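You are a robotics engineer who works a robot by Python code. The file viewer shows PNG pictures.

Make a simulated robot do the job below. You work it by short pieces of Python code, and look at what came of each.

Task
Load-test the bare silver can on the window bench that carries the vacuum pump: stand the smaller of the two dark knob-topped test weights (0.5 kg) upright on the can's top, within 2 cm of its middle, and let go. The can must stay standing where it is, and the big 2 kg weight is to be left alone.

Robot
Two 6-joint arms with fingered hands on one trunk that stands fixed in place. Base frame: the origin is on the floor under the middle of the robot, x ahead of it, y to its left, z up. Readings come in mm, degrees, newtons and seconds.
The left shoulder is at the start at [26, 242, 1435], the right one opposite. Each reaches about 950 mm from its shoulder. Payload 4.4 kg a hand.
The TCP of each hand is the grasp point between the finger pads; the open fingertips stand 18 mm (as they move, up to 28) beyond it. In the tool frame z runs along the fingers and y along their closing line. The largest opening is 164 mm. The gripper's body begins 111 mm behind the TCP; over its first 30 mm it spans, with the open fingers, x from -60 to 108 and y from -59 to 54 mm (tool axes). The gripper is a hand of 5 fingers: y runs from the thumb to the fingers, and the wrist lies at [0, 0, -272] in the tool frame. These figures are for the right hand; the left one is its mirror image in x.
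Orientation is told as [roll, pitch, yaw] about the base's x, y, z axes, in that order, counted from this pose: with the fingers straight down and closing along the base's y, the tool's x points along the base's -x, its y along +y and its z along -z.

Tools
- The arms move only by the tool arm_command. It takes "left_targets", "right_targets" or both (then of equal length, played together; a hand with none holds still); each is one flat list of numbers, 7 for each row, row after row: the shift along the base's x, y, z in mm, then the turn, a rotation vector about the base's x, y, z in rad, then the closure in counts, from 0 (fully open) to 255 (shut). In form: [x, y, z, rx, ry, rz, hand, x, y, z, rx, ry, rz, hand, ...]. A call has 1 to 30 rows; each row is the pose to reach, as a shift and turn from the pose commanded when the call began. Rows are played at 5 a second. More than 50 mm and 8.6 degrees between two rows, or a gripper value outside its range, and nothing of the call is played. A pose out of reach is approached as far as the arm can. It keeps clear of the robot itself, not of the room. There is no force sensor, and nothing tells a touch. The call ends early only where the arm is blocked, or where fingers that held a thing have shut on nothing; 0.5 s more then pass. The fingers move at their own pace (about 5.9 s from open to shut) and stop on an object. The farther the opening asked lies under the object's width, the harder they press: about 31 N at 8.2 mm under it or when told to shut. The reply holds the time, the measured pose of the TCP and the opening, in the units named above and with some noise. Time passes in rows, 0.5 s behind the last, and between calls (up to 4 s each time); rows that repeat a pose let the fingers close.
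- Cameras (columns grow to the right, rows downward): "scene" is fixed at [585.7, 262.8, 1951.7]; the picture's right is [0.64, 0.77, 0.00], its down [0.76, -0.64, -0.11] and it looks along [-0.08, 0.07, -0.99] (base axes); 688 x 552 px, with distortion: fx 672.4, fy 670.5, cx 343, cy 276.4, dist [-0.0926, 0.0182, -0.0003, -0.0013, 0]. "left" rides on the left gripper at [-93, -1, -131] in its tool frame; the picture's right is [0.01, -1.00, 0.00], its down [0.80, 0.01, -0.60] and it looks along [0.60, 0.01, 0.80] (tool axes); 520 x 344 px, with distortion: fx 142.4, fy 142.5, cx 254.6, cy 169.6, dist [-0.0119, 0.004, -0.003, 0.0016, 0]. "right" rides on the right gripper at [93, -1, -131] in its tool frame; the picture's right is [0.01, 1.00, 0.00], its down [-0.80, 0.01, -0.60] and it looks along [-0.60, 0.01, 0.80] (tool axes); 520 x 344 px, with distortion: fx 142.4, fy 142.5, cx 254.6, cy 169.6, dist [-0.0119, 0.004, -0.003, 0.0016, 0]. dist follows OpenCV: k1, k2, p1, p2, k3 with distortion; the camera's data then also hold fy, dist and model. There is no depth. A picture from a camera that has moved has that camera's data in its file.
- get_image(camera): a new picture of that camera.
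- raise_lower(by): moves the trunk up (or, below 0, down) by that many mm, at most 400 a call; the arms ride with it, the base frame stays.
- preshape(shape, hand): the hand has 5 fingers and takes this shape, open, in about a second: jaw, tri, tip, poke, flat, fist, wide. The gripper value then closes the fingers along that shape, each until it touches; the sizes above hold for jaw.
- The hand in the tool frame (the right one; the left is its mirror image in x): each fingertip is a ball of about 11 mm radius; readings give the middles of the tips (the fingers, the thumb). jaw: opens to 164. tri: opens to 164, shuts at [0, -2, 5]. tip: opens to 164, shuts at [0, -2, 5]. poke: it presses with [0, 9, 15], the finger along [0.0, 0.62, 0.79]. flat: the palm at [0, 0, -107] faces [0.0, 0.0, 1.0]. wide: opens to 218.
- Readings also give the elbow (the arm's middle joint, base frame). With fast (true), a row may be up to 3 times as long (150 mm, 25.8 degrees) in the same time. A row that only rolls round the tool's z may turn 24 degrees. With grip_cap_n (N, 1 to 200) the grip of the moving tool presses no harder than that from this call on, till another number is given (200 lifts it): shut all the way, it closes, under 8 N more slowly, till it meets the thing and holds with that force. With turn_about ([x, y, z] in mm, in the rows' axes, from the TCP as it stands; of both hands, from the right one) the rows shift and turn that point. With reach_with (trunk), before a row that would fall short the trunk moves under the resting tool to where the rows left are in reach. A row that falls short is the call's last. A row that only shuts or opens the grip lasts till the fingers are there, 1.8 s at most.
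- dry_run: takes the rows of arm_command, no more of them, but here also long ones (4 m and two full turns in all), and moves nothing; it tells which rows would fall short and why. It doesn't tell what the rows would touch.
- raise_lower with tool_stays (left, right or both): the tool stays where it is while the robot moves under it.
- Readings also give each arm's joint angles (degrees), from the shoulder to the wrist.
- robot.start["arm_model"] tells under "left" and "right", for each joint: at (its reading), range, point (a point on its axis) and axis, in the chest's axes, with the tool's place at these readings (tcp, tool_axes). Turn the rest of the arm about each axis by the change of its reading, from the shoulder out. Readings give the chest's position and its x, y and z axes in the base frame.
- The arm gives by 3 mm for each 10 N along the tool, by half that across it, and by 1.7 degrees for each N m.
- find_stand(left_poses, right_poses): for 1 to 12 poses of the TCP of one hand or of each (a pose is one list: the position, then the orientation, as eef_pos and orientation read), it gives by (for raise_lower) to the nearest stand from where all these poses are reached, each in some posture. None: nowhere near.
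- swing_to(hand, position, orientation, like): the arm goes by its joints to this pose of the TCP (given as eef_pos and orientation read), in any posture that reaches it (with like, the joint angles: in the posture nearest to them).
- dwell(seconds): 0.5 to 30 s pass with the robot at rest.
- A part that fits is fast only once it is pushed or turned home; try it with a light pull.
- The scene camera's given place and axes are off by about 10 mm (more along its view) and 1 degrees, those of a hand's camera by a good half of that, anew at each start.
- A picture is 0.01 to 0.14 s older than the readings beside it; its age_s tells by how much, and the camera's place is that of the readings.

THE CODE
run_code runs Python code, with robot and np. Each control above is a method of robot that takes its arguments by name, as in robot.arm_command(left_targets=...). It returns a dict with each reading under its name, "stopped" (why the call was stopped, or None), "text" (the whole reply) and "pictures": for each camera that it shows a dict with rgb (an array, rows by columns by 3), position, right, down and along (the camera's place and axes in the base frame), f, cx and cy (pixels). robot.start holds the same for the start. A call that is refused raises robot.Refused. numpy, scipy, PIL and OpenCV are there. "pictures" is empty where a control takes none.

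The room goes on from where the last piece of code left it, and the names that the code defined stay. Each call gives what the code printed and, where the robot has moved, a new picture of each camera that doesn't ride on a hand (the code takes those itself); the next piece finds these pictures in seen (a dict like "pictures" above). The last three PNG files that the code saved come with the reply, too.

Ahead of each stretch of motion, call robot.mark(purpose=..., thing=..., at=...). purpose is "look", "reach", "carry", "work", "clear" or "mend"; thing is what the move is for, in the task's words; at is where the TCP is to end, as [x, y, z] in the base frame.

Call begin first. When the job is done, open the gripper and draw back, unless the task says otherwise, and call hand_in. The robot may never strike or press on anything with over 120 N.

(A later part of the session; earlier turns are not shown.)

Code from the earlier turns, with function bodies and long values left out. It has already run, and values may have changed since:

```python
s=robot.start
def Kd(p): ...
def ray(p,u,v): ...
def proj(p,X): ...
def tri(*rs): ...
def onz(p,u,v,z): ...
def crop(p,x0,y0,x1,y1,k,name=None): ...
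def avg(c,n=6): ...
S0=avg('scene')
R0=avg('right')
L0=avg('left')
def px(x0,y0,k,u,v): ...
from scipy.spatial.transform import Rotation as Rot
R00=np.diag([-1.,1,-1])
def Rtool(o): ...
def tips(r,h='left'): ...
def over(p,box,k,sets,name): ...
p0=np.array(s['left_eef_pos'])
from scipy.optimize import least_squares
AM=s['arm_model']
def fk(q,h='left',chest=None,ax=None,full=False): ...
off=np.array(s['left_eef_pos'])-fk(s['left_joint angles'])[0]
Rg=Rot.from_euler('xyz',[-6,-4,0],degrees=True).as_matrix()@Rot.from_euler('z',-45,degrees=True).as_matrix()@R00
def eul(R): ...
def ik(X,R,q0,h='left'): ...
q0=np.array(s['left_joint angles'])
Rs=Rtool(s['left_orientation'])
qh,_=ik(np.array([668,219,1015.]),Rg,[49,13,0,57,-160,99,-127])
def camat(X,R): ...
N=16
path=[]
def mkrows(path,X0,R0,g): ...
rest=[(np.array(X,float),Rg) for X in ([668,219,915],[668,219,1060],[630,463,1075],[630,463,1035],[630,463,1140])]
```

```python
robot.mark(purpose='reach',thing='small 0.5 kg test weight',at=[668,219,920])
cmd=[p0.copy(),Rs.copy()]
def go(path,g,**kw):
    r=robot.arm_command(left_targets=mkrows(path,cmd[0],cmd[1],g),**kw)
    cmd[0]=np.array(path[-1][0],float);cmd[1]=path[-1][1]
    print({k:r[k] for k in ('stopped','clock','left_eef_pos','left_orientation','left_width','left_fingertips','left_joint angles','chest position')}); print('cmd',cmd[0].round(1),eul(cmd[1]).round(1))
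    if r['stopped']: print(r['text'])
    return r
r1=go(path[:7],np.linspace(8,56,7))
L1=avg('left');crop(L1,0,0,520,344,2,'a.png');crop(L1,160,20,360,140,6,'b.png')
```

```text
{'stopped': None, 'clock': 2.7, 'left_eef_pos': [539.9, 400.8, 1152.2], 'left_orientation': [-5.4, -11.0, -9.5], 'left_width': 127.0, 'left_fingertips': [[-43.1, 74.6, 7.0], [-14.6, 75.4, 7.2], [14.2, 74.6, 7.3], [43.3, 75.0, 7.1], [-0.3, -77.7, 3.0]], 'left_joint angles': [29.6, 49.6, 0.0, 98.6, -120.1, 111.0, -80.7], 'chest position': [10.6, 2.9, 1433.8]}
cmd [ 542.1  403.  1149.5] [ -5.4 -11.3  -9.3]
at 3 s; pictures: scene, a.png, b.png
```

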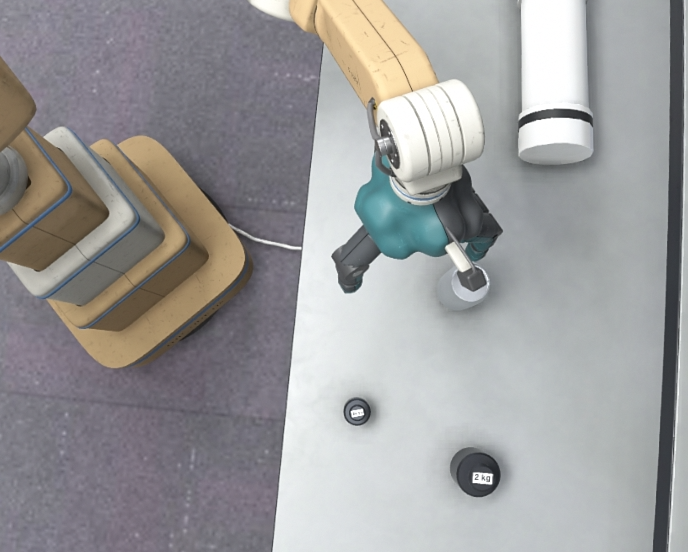

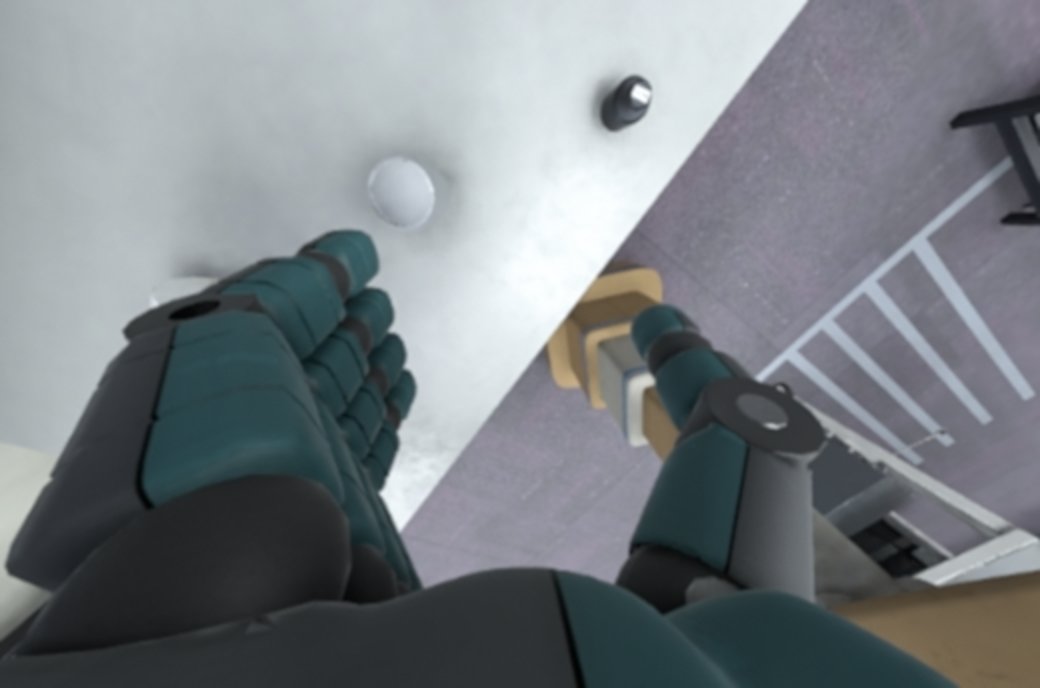

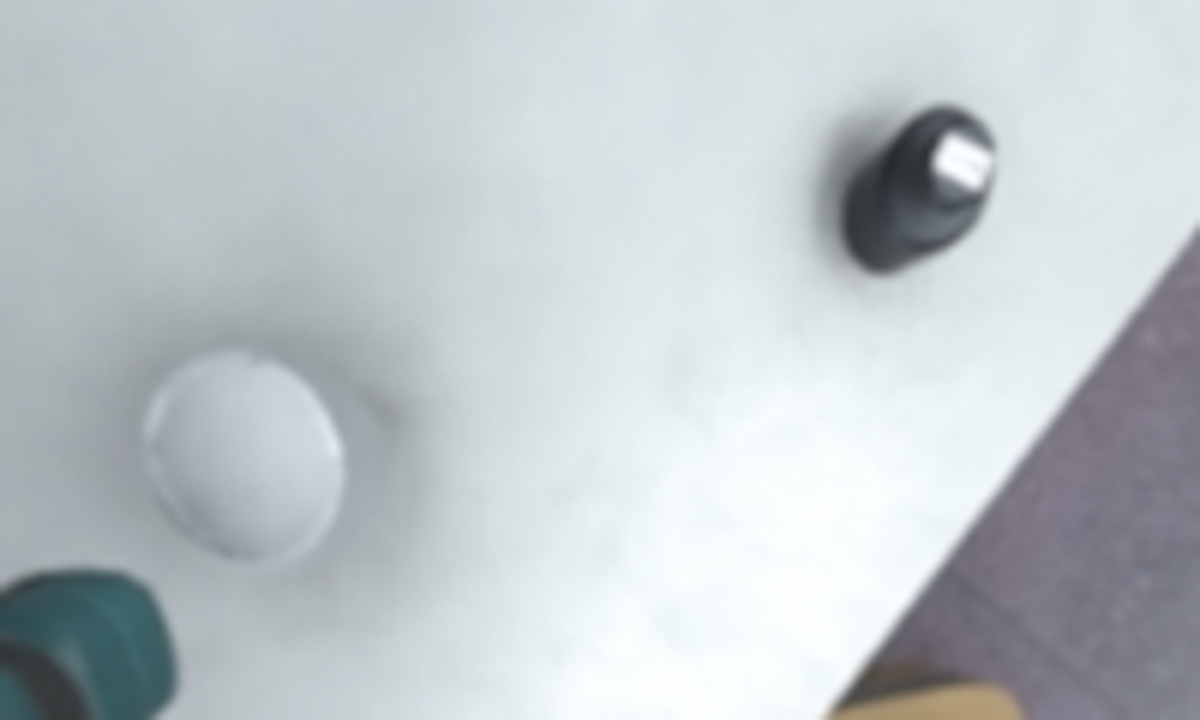

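```python
def circ(P):
    P=np.array(P)[:,:2];A=np.c_[2*P,np.ones(len(P))];x=np.linalg.lstsq(A,(P**2).sum(1),rcond=None)[0];r=np.sqrt(x[2]+x[0]**2+x[1]**2)
    return x[:2].round(1),round(r,1),np.std(np.linalg.norm(P-x[:2],axis=1)).round(2)
rimL1=[px(160,20,6,*a) for a in ((142,435),(165,378),(232,348),(305,380),(345,470),(325,538),(262,568),(180,527))]
rimS=[px(420,245,10,*a) for a in ((310,372),(502,178),(700,378),(508,570))]
for z in (980,1000,1020,1040):
    print(z,circ([onz(L1,*a,z) for a in rimL1]),circ([onz(S0,*a,z) for a in rimS]))
print(tri(ray(L1,*px(160,20,6,963,162)),ray(R0,*px(400,90,8,645,282))))
print(tri(ray(L1,*px(160,20,6,963,162)),ray(R0,*px(400,90,8,645,282)),ray(S0,*px(330,380,6,164,197))))
r=robot.get_image(camera='left');print({k:v for k,v in r.items() if k!='pictures'})
print(L1['position'],camat(*path[6])['position'])
```

```text
980 (array([629. , 476.1]), np.float64(31.6), np.float64(0.34)) (array([629.7, 467.6]), np.float64(28.7), np.float64(0.08))
1000 (array([627.6, 471.5]), np.float64(29.7), np.float64(0.32)) (array([628.8, 463.4]), np.float64(28.1), np.float64(0.08))
1020 (array([626.2, 466.8]), np.float64(27.7), np.float64(0.29)) (array([627.9, 459.2]), np.float64(27.5), np.float64(0.08))
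1040 (array([624.8, 462.2]), np.float64(25.7), np.float64(0.27)) (array([627., 455.]), np.float64(27.0), np.float64(0.07))
(array([668.60022257, 221.46759038, 944.04938992]), [np.float64(2.722055440483805), np.float64(2.7220554404837953)])
(array([669.23612119, 220.15380314, 944.13877337]), [np.float64(2.2783031651677796), np.float64(3.5304081690619546), np.float64(2.0216841873131437)])
{'stopped': None, 'text': 'taken', 'taken': ''}
[ 606.4  401.9 1298.8] [ 607.61157697  402.95469734 1296.2727511 ]
at 3 s; pictures: none, as the robot has not moved
```

```python
r2=go(path[7:],np.linspace(64,120,9))
L2=avg('left');crop(L2,0,0,520,344,2,'a.png');crop(L2,205,95,305,185,10,'b.png')
```

```text
{'stopped': None, 'clock': 4.9, 'left_eef_pos': [667.1, 217.8, 1018.6], 'left_orientation': [-1.3, -6.6, -45.3], 'left_width': 88.0, 'left_fingertips': [[-42.7, 55.2, 7.0], [-12.7, 55.0, 7.2], [14.0, 54.6, 6.8], [42.8, 55.0, 6.5], [-0.2, -57.8, 2.9]], 'left_joint angles': [47.8, 13.0, 0.0, 60.5, -159.9, 101.7, -126.4], 'chest position': [12.3, -1.4, 1434.0]}
cmd [ 668.  219. 1015.] [ -1.4  -7.1 -45.1]
at 5 s; pictures: scene, a.png, b.png
```

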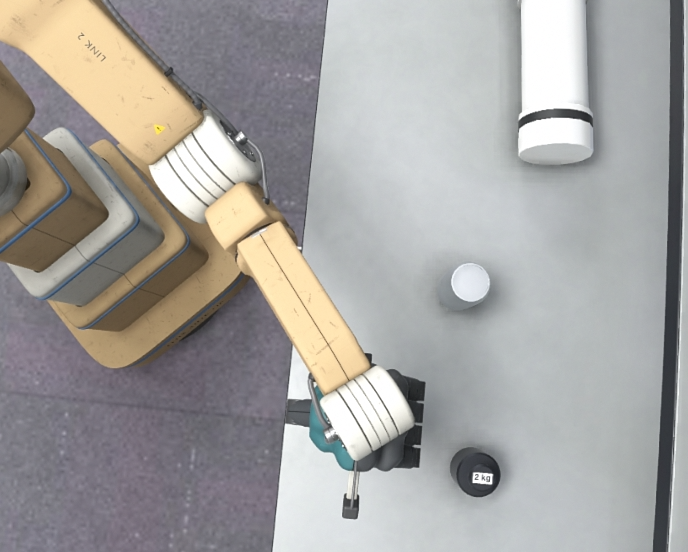

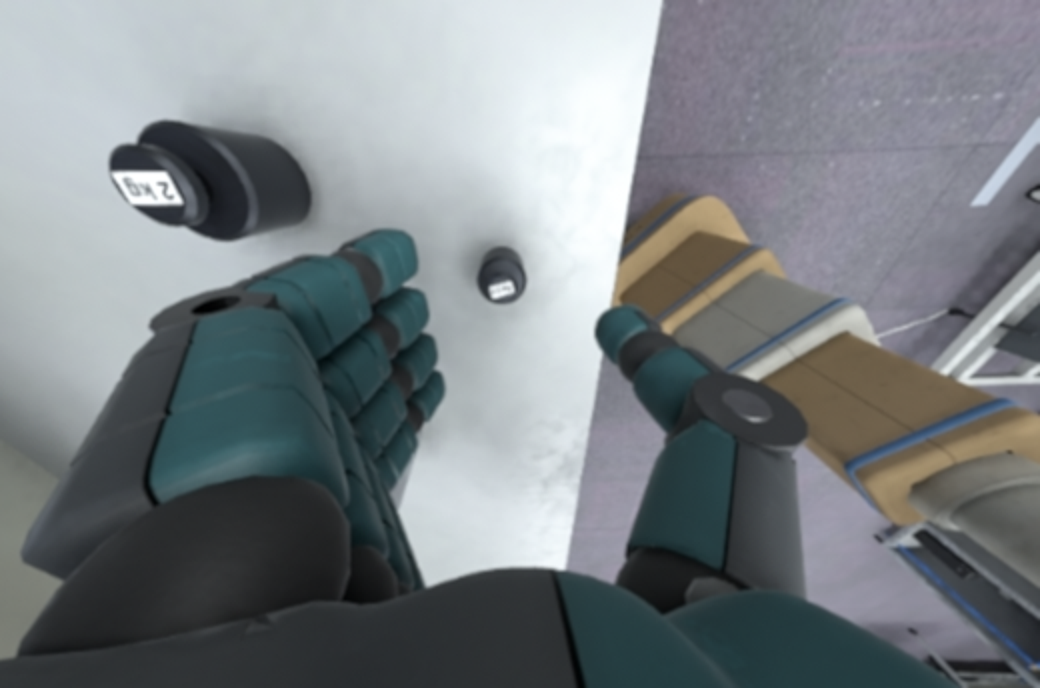

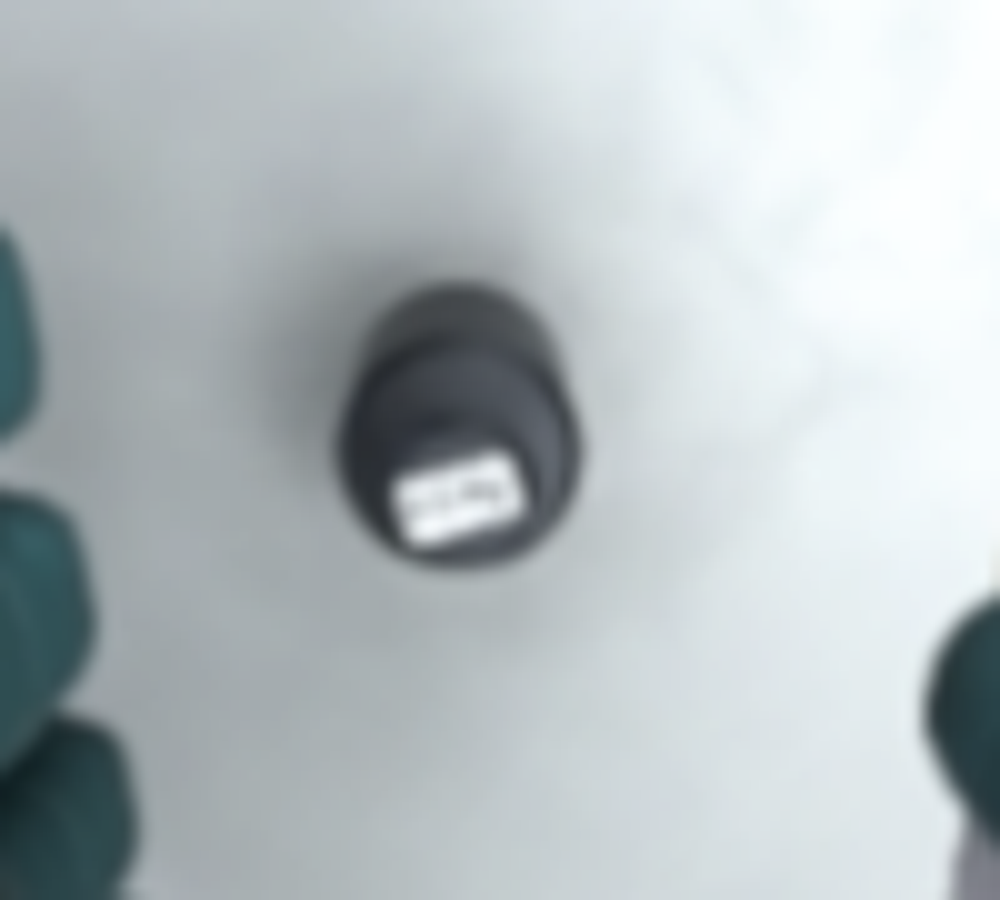

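```python
def ballring(p,C,r=11,n=40):
    d=C-p['position'];d/=np.linalg.norm(d);a=np.cross(d,[0,0,1.]);a/=np.linalg.norm(a);b=np.cross(d,a)
    t=np.linspace(0,2*np.pi,n);return C+r*(np.outer(np.cos(t),a)+np.outer(np.sin(t),b))
over(L2,(160,100,340,230),6,[(ballring(L2,C),'red',1) for C in tips(r2)],'a.png')
crop(L2,45,50,165,130,8,'b.png')
print(L2['position'],camat(np.array(r2['left_eef_pos']),Rtool(r2['left_orientation']))['position'])
L2b=avg('left');print(L2b['position'])
print(tri(ray(L1,*px(160,20,6,963,162)),ray(L2,*px(205,95,10,458,498))))
print(tri(ray(R0,*px(400,90,8,645,282)),ray(L2,*px(205,95,10,458,498))))
```

```text
[ 721.1  163.2 1158.8] [ 721.53285497  164.30076304 1160.07662685]
[ 721.1  163.2 1158.8]
(array([670.17413245, 221.55978873, 946.14014035]), [np.float64(0.9326987635701471), np.float64(0.9326987635701722)])
(array([667.27444719, 222.76148888, 942.14188585]), [np.float64(1.1530156336795125), np.float64(1.1530156336794632)])
at 5 s; pictures: a.png, b.png
```

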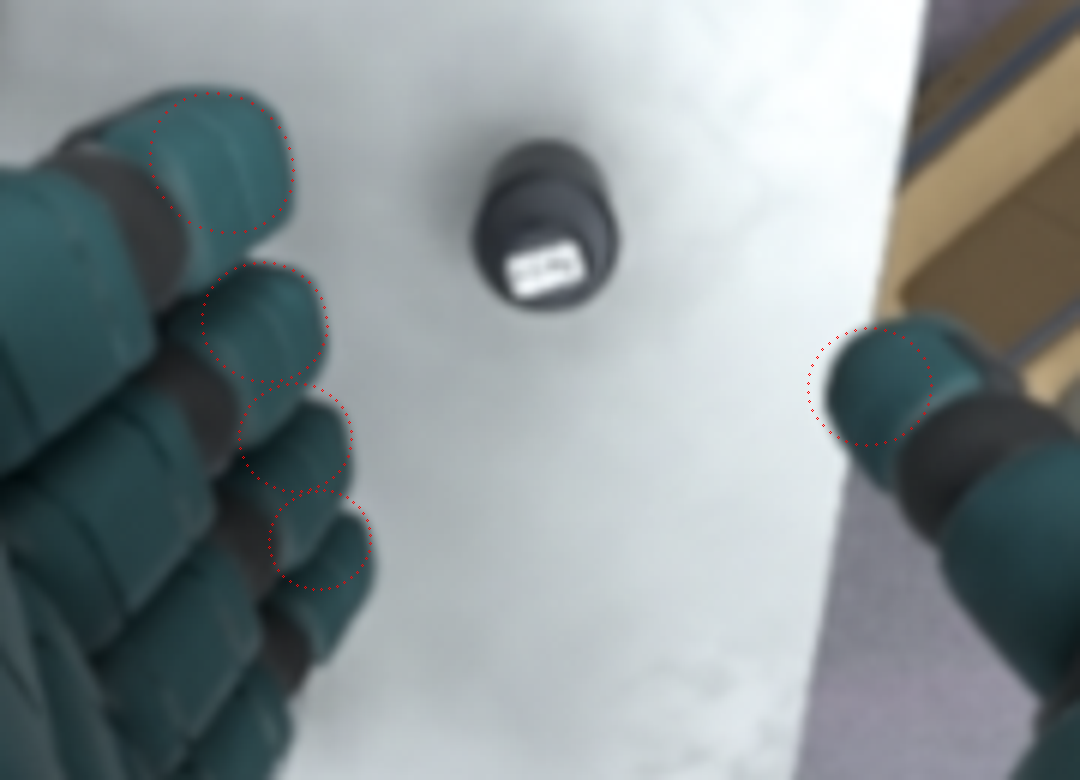

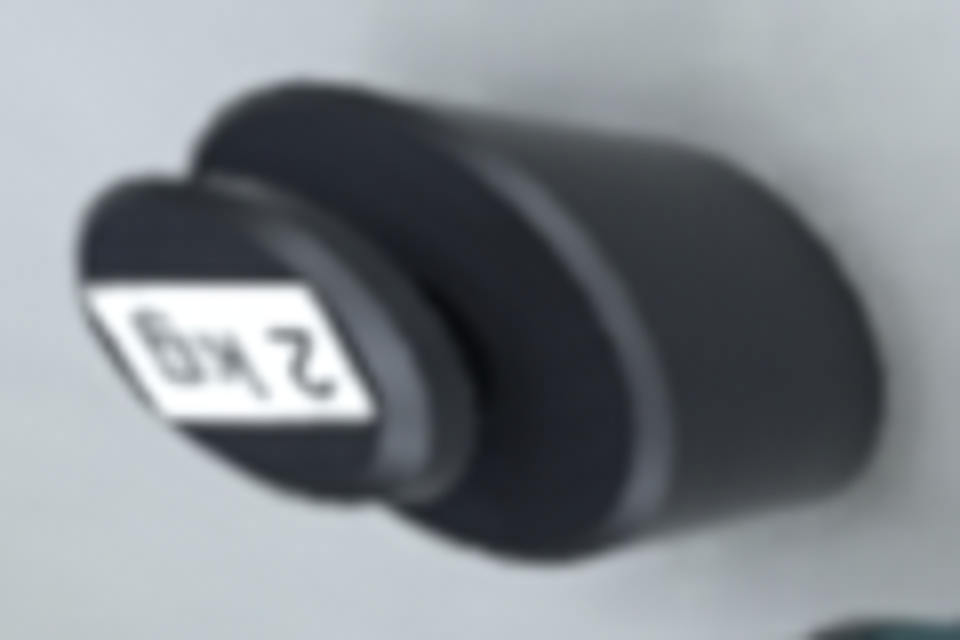

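```python
def corr(p,e):
    A=np.stack([p['right'],p['down'],p['along']],1);U,_,V=np.linalg.svd(A);A=U@V
    B=A@Rot.from_rotvec(np.radians(e[3:])).as_matrix()
    q=dict(p);q['position']=p['position']+A@e[:3];q['right'],q['down'],q['along']=B.T;return q
views={'S0':(S0,'s'),'R0':(R0,'r'),'L0':(L0,'l'),'L1':(L1,'l'),'L2':(L2,'l')}
def edgepts(p,a,b,n=8,w=4):
    from scipy.ndimage import map_coordinates
    g=p['rgb'].astype(float).mean(2);a=np.array(a,float);b=np.array(b,float);d=(b-a)/np.linalg.norm(b-a);nn=np.array([-d[1],d[0]]);out=[]
    for t in np.linspace(0,1,n):
        c=a+(b-a)*t;ss=np.arange(-w,w,.1);v=map_coordinates(g,[c[1]+ss*nn[1],c[0]+ss*nn[0]],order=3,mode='nearest');k=np.argmax(abs(np.gradient(v)));out.append(c+ss[k]*nn)
    return out
obs=[('pt','w1','S0',[px(330,380,6,164,197)]),('pt','w1','R0',[px(400,90,8,645,282)]),('pt','w1','L1',[px(160,20,6,963,162)]),('pt','w1','L2',[px(205,95,10,458,498)]),
('pt','w2','S0',[px(330,380,6,915,590)]),('pt','w2','R0',[px(400,90,8,476,868)]),('pt','w2','L2',[px(45,50,8,238,354)]),
('rim','can','L1',rimL1),('rim','can','S0',rimS),
('rim','w2b','L2',[px(45,50,8,*a) for a in ((730,160),(800,218),(860,305),(886,400))]),
('rim','w2b','R0',[px(400,90,8,*a) for a in ((125,705),(180,658),(250,632))]),
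('rim','w2b','S0',[px(330,380,6,*a) for a in ((720,525),(755,440),(840,401))]),
('rim','w2t','S0',[px(330,380,6,*a) for a in ((1024,568),(890,703),(985,663))]),
('rim','w2t','L2',[px(45,50,8,*a) for a in ((192,155),(230,102),(305,78),(545,568),(450,542))]),
('rim','w2t','R0',[px(400,90,8,*a) for a in ((507,770),(310,870))]),
('rim','w1b','L2',[px(205,95,10,*a) for a in ((462,281),(395,305),(530,308))]),
('rim','w1b','L1',[px(160,20,6,*a) for a in ((842,215),(852,255),(882,274))]),
('rim','w1b','R0',[px(400,90,8,*a) for a in ((320,240),(370,183),(440,148))]),
('rim','w1t','L2',[px(205,95,10,*a) for a in ((336,452),(584,452),(460,571),(372,533),(548,535))]),
('rim','w1t','R0',[px(400,90,8,*a) for a in ((664,205),(495,333))]),
('rim','w1t','S0',[px(330,380,6,*a) for a in ((82,189),(246,189),(164,274))]),
('edge','','S0',edgepts(S0,(312,155),(275,540))),('edge','','L0',edgepts(L0,(343,8),(195,171))),('edge','','L1',edgepts(L1,(399,6),(208,254))),('edge','','L2',edgepts(L2,(330,8),(285,275))),
('edge','','R0',edgepts(R0,(512,32),(380,120),4)+edgepts(R0,(310,165),(220,224),4))]
names='zb ea ed w1x w1y w1z w1r w1h w2x w2y w2z w2r w2h cx cy cz cr'.split()
x0=np.r_[[880,45,520,668,220,945,21,925,850,298,980,33,950,628,463,1015,28],np.zeros(18)]
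def res(x,det=False):
    g=dict(zip(names,x));n=len(names);E={'s':x[n:n+6],'l':x[n+6:n+12],'r':x[n+12:n+18]}
    C={k:corr(p,E[c]) for k,(p,c) in views.items()};out=[]
    for kind,w,v,pts in obs:
        p=C[v];o=[]
        if kind=='pt': o+=list((proj(p,[g[w+'x'],g[w+'y'],g[w+'z']])[0]-pts[0])/.5)
        elif kind=='rim':
            if w=='can':c=[g['cx'],g['cy'],g['cz']];r=g['cr']
            else: k=w[:2];c=[g[k+'x'],g[k+'y'],g['zb'] if w[2]=='b' else g[k+'h']];r=g[k+'r']
            f=lambda a:np.linalg.norm(onz(p,*a,c[2])-c)-r
        else:
            nn=np.array([np.cos(np.radians(g['ea'])),np.sin(np.radians(g['ea']))]);f=lambda a:onz(p,*a,g['zb'])[:2]@nn-g['ed']
        if kind!='pt':
            for a in pts:
                a=np.array(a);f0=f(a);gr=np.hypot(f(a+[.1,0])-f0,f(a+[0,.1])-f0)*10;o.append(f0/gr/(.6 if kind=='rim' else 1.))
        if det:print(kind,w,v,np.round(o,1))
        out+=o
    out+=list(E['s']/[7,7,12,.7,.7,.7])+list(E['l']/[3,3,5,.4,.4,.4])+list(E['r']/[4,4,6,.4,.4,.4])
    return np.array(out)
def fit(det=True):
    o=least_squares(res,x0,diff_step=None);sd=np.sqrt(np.diag(np.linalg.inv(o.jac.T@o.jac)));res(o.x,det)
    print({k:(round(float(a),1),round(float(b),1)) for k,a,b in zip(names,o.x,sd)});print(o.x[len(names):].reshape(3,6).round(2));return o.x
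xf=fit()
```

```text
pt w1 S0 [-0.1  0.8]
pt w1 R0 [ 0.3 -0.8]
pt w1 L1 [-0.1  0. ]
pt w1 L2 [-0.3 -0.4]
pt w2 S0 [ 0.3 -0.2]
pt w2 R0 [-0.4  0.8]
pt w2 L2 [ 0.1 -0. ]
rim can L1 [ 0.6 -0.  -0.1 -0.  -0.4  0.   0.1 -0.5]
rim can S0 [ 0.2  0.  -0.3  0.3]
rim w2b L2 [ 0.2 -0.7 -0.8  0.1]
rim w2b R0 [-0.5  0.2  0.4]
rim w2b S0 [ 0.2 -0.1 -0.3]
rim w2t S0 [0.1 0.2 0.1]
rim w2t L2 [-0.3  0.1  0.6  0.4 -0.6]
rim w2t R0 [ 0.7 -0.2]
rim w1b L2 [ 0.1 -0.6  0.2]
rim w1b L1 [-0.4 -0.4  0. ]
rim w1b R0 [-0.5 -0.4 -0.5]
rim w1t L2 [-0.3  0.7  0.1 -0.5  0.4]
rim w1t R0 [-0.3  0.8]
rim w1t S0 [-0.1  1.   0.1]
edge  S0 [-0.2 -0.1  0.  -0.2  0.1 -0.2  0.1 -0.1]
edge  L0 [ 0.1 -0.   0.  -0.1 -0.1 -0.  -0.1 -0. ]
edge  L1 [ 0.1 -0.  -0.1 -0.1  0.  -0.1 -0.  -0.1]
edge  L2 [ 0.5  0.3  0.2  0.   2.7 -0.2  0.1 -0.1]
edge  R0 [-0.6 -0.5 -0.6 -0.6 -0.6 -0.5 -0.4 -0.4]
{'zb': (888.1, 3.7), 'ea': (45.0, 0.2), 'ed': (518.9, 2.2), 'w1x': (668.2, 2.0), 'w1y': (221.8, 1.8), 'w1z': (943.8, 3.5), 'w1r': (20.4, 0.4), 'w1h': (925.0, 3.6), 'w2x': (853.2, 3.0), 'w2y': (302.3, 2.4), 'w2z': (978.0, 3.5), 'w2r': (33.0, 0.4), 'w2h': (948.4, 3.6), 'cx': (624.2, 2.4), 'cy': (466.6, 3.1), 'cz': (1012.3, 8.7), 'cr': (28.0, 0.7)}
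[[ 1.41 -1.12 -8.82  0.28 -0.1  -0.32]
 [-0.41 -0.45  4.62 -0.09  0.21  0.14]
 [ 0.95  2.58 -2.51 -0.04 -0.38  0.03]]
at 5 s; pictures: none, as the robot has not moved
```

```python
def line(X1,R1=None,n=6,ease=True):
    X0,R0=cmd;R1=R0 if R1 is None else R1;rv=Rot.from_matrix(R1@R0.T).as_rotvec();out=[]
    for i in range(1,n+1):
        t=i/n
        if ease:t=.35*t+.65*(3*t*t-2*t**3)
        out.append((X0+(np.array(X1)-X0)*t,Rot.from_rotvec(rv*t).as_matrix()@R0))
    return out
r3=go(line([669,224,917.5],n=6),np.linspace(125,150,6))
L3=avg('left');crop(L3,0,0,520,344,2,'a.png')
def ring(x,y,z,r,n=40):
    t=np.linspace(0,2*np.pi,n);return np.c_[x+r*np.cos(t),y+r*np.sin(t),np.full(n,z)]
g=dict(zip(names,xf));eL=xf[len(names)+6:len(names)+12]
over(corr(L3,eL),(180,110,330,230),7,[(ring(g['w1x'],g['w1y'],z,g['w1r']),'red',1) for z in (g['zb'],g['w1h'])]+[([[g['w1x'],g['w1y'],g['w1z']]],'red',3)],'b.png')
```

```text
{'stopped': None, 'clock': 6.6, 'left_eef_pos': [665.9, 222.4, 921.3], 'left_orientation': [-1.4, -7.0, -45.0], 'left_width': 64.9, 'left_fingertips': [[-43.3, 45.1, 5.5], [-14.6, 45.2, 5.9], [14.5, 45.6, 5.7], [43.1, 44.7, 4.9], [-0.7, -45.0, 2.8]], 'left_joint angles': [46.3, 11.3, 0.0, 46.3, -161.5, 86.5, -130.5], 'chest position': [12.2, -0.4, 1432.9]}
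cmd [669.  224.  917.5] [ -1.4  -7.1 -45.1]
at 7 s; pictures: scene, a.png, b.png
```

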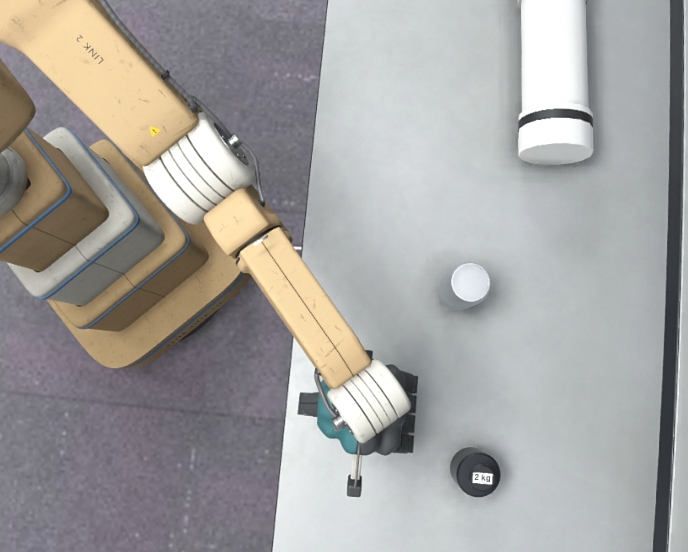

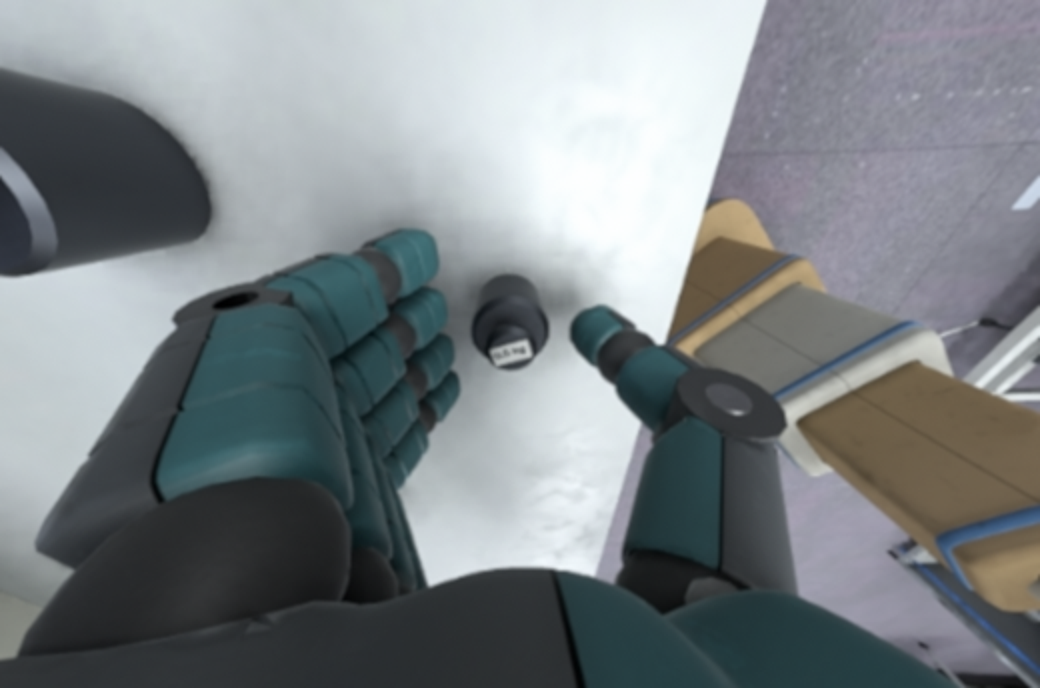

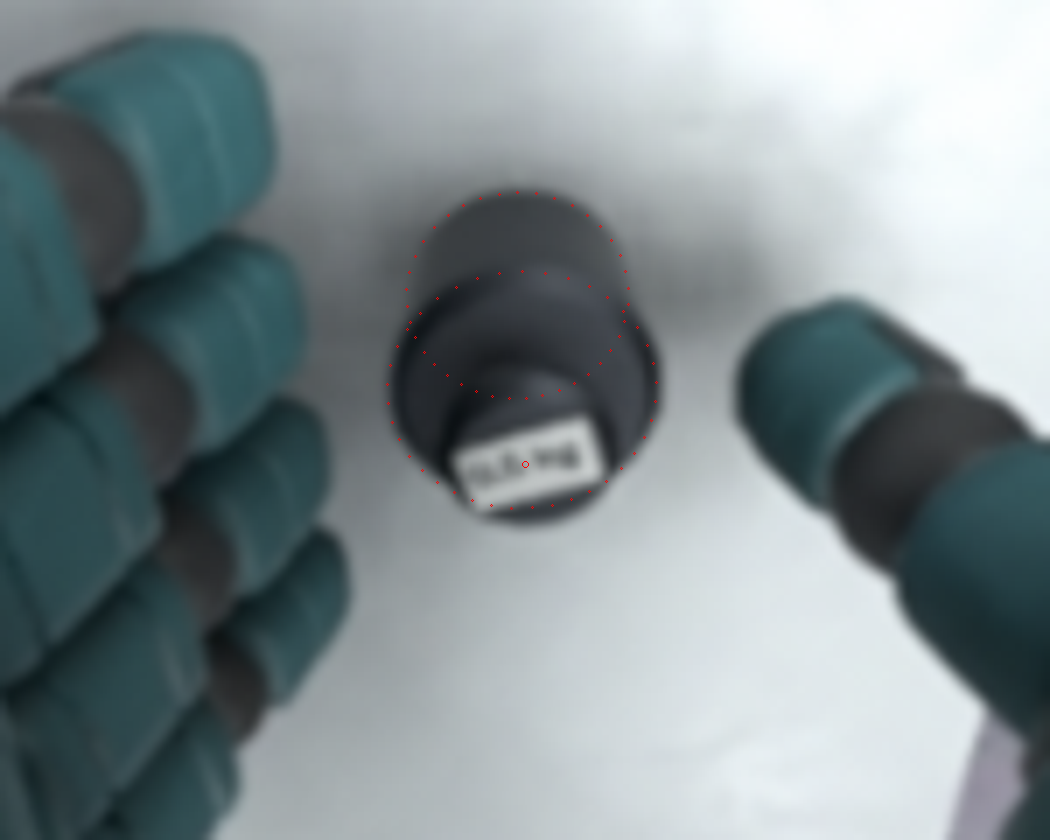

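```python
robot.mark(purpose='reach',thing='small 0.5 kg test weight',at=[668,222,917])
pa=line([670.5,223.5,914],n=2)
r4=go(pa+[pa[-1]],[158,166,215],grip_cap_n=25)
L4=avg('left');crop(L4,0,0,520,344,2,'a.png')
over(corr(L4,eL),(180,110,330,230),7,[(ring(g['w1x'],g['w1y'],z,g['w1r']),'red',1) for z in (g['zb'],g['w1h'])]+[([[g['w1x'],g['w1y'],g['w1z']]],'red',3)],'b.png')
print(tips(r4).round(1))
```

```text
{'stopped': None, 'clock': 9.3, 'left_eef_pos': [666.4, 222.8, 917.4], 'left_orientation': [-1.0, -6.8, -45.1], 'left_width': 35.2, 'left_fingertips': [[-42.9, 28.9, 6.5], [-13.5, 28.5, 6.0], [14.4, 29.7, 6.2], [43.2, 29.0, 5.8], [-0.3, -28.8, 1.5]], 'left_joint angles': [46.2, 11.1, 0.0, 46.0, -161.9, 85.9, -130.5], 'chest position': [12.6, -0.4, 1432.8]}
cmd [670.5 223.5 914. ] [ -1.4  -7.1 -45.1]
[[717.4 212.4 915.5]
 [696.5 232.8 912.5]
 [677.8 253.2 909. ]
 [657.1 273.1 906. ]
 [646.3 202.2 916.4]]
at 9 s; pictures: scene, a.png, b.png
```

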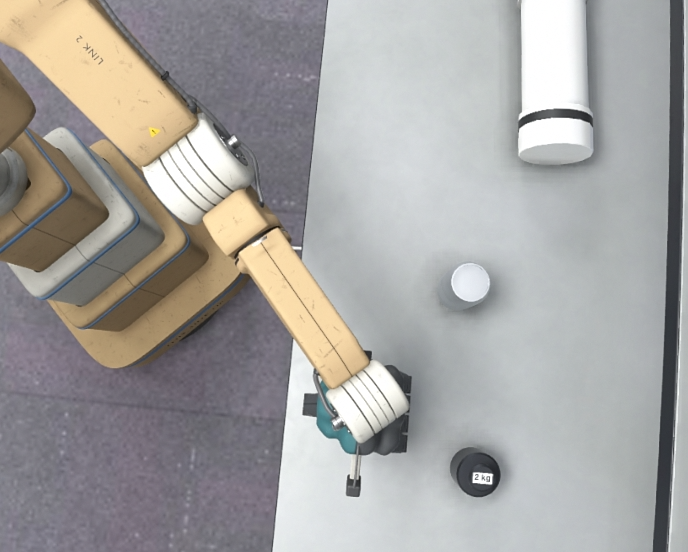

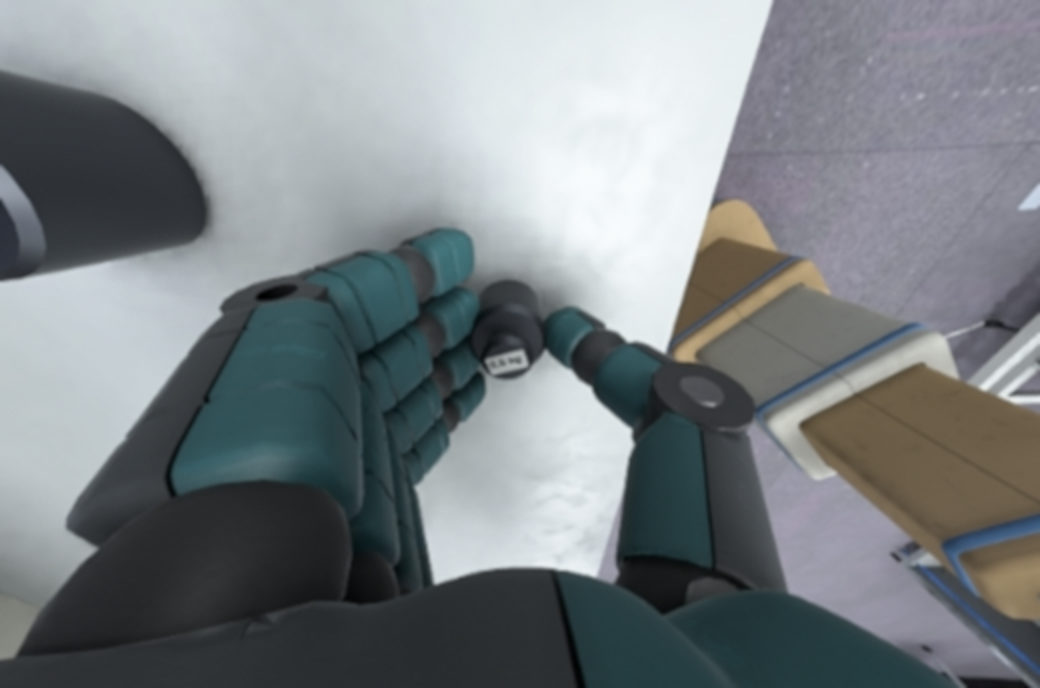

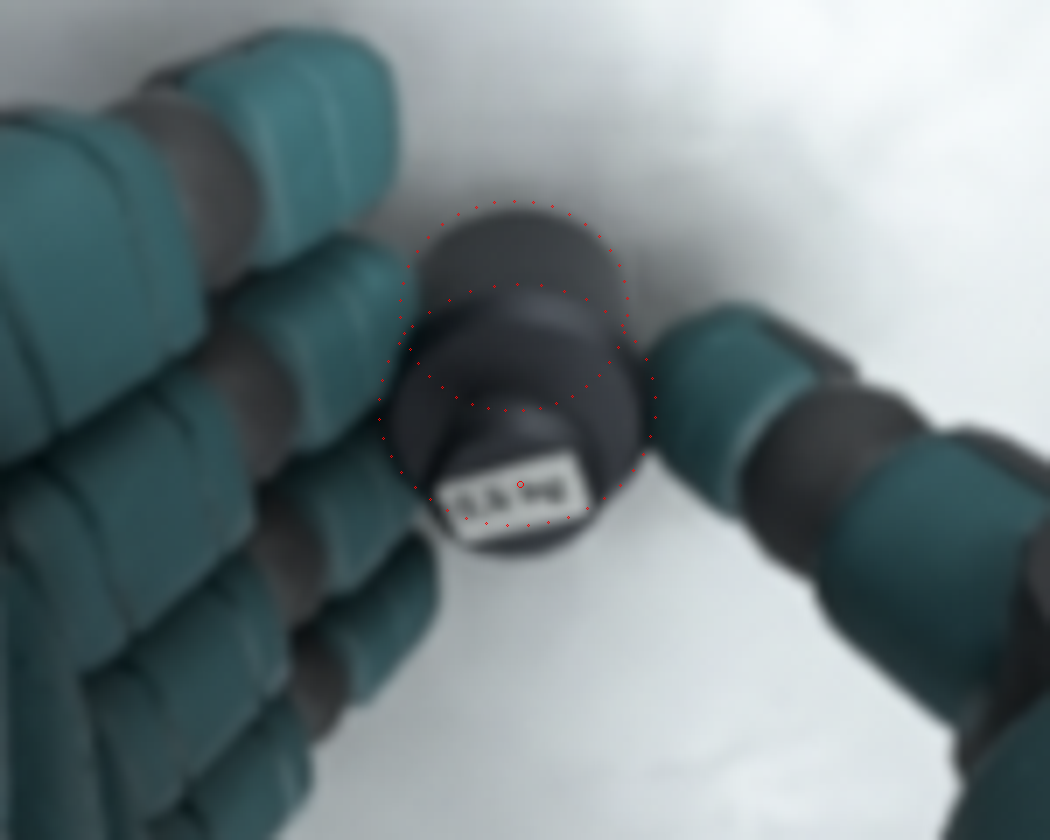

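```python
robot.mark(purpose='carry',thing='small 0.5 kg test weight onto the silver can',at=[624,466,1041])
def bez(Ps,ts):
    from math import comb
    Ps=np.array(Ps,float);n=len(Ps)-1;tt=np.linspace(0,1,400)
    C=sum(np.outer(comb(n,i)*tt**i*(1-tt)**(n-i),Ps[i]) for i in range(n+1));L=np.r_[0,np.cumsum(np.linalg.norm(np.diff(C,axis=0),axis=1))];print('len',L[-1])
    return [np.array([np.interp(t*L[-1],L,C[:,k]) for k in range(3)]) for t in ts]
ts=[.02,.06,.115,.17,.22,.29,.37,.46,.55,.64,.73,.81,.88,.94,.98,1]
cp=[(X,Rg) for X in bez([cmd[0],[670.5,223.5,1090],[660,280,1100],[627,467,1080]],ts)]
print(np.array([c[0] for c in cp]).round())
print(robot.dry_run(left_targets=mkrows(cp,cmd[0],cmd[1],215))['text'])
r5=go(cp[:4],215)
L5=avg('left');crop(L5,0,0,520,344,2,'a.png');crop(L5,180,110,330,230,7,'b.png')
```

```text
len 370.63149945745516
[[ 670.  224.  921.]
 [ 670.  224.  936.]
 [ 670.  225.  957.]
 [ 670.  227.  977.]
 [ 669.  230.  995.]
 [ 668.  236. 1020.]
 [ 666.  249. 1047.]
 [ 661.  273. 1069.]
 [ 656.  303. 1082.]
 [ 650.  336. 1087.]
 [ 644.  369. 1087.]
 [ 639.  398. 1086.]
 [ 635.  423. 1084.]
 [ 631.  445. 1082.]
 [ 628.  460. 1081.]
 [ 627.  467. 1080.]]
every row is in reach
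left fingertips at the last pose, as now bent (base frame): [[675.0, 456.0, 1082.0], [654.0, 476.0, 1078.0], [635.0, 496.0, 1075.0], [615.0, 516.0, 1071.0], [603.0, 446.0, 1082.0]]
{'stopped': None, 'clock': 10.7, 'left_eef_pos': [666.7, 225.9, 980.3], 'left_orientation': [-1.3, -6.9, -45.0], 'left_width': 34.9, 'left_fingertips': [[-42.9, 28.9, 6.5], [-13.5, 28.5, 6.0], [14.4, 29.7, 6.2], [43.2, 29.0, 5.8], [-0.3, -28.8, 1.5]], 'left_joint angles': [46.3, 13.0, 0.0, 56.5, -160.2, 96.4, -128.2], 'chest position': [13.7, 0.0, 1433.9]}
cmd [669.9 226.8 976.9] [ -1.4  -7.1 -45.1]
at 11 s; pictures: scene, a.png, b.png
```

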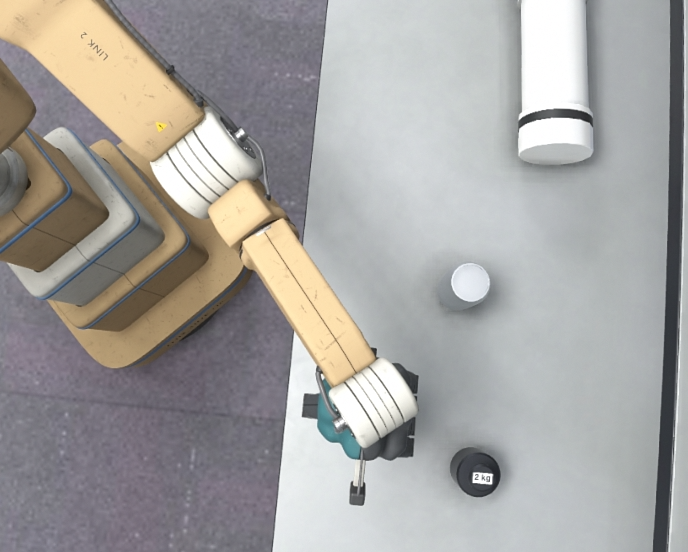

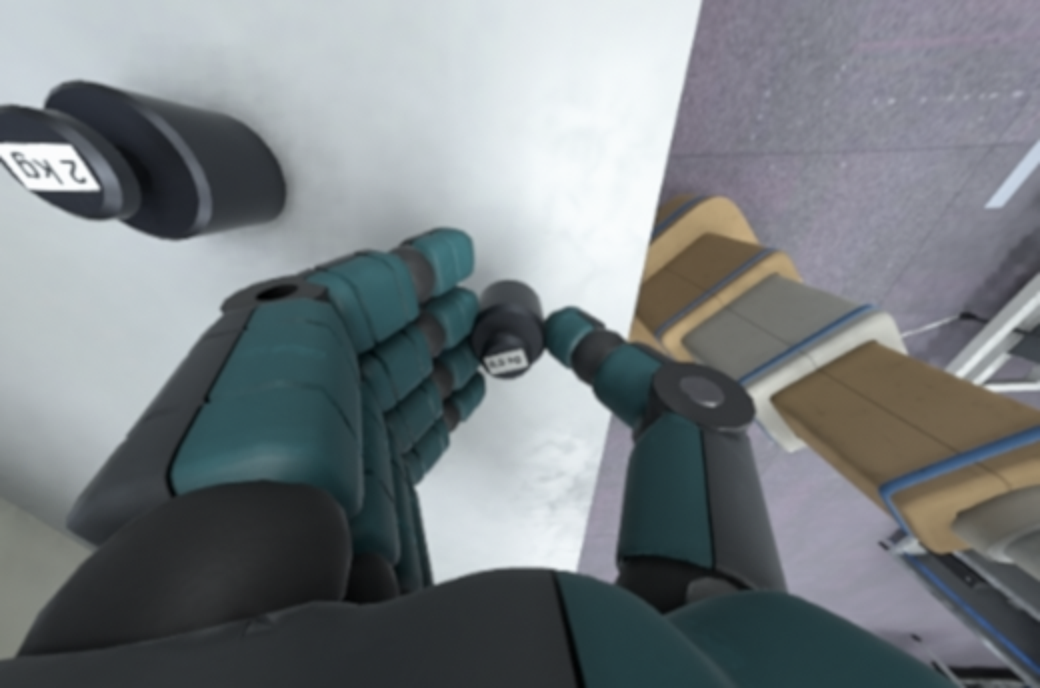

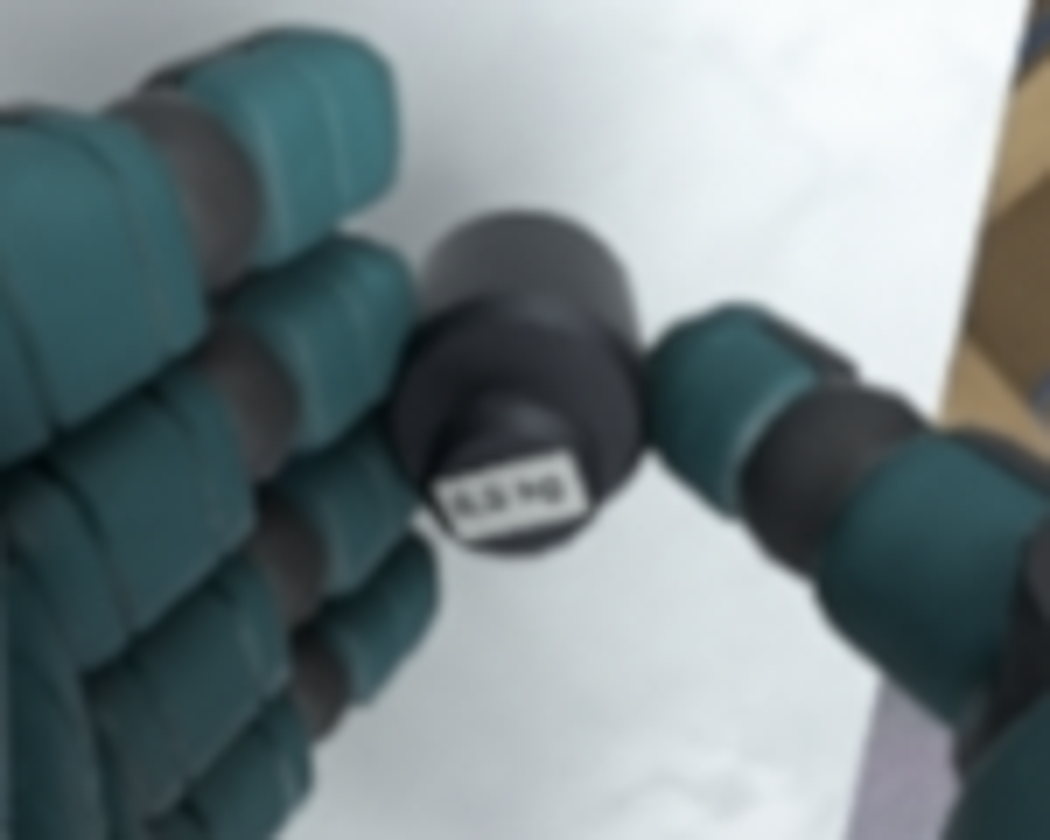

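```python
r6=go(cp[4:],215)
L6=avg('left');crop(L6,0,0,520,344,2,'a.png');crop(L6,205,100,305,200,10,'b.png')
over(corr(L6,eL),(205,100,305,200),10,[(ring(g['cx'],g['cy'],g['cz'],g['cr']),'red',1),(ring(g['cx'],g['cy'],g['zb'],33),'blue',1)],'c.png')
```

```text
{'stopped': None, 'clock': 13.5, 'left_eef_pos': [623.6, 468.0, 1083.5], 'left_orientation': [-1.4, -7.0, -45.1], 'left_width': 34.0, 'left_fingertips': [[-42.9, 28.0, 6.6], [-14.2, 28.5, 5.2], [14.4, 29.7, 6.2], [43.0, 27.8, 6.1], [0.2, -29.3, 3.5]], 'left_joint angles': [43.5, 40.9, 0.0, 61.0, -138.0, 105.1, -139.6], 'chest position': [11.9, 2.4, 1434.2]}
cmd [ 627.  467. 1080.] [ -1.4  -7.1 -45.1]
at 13 s; pictures: scene, a.png, b.png, c.png
```

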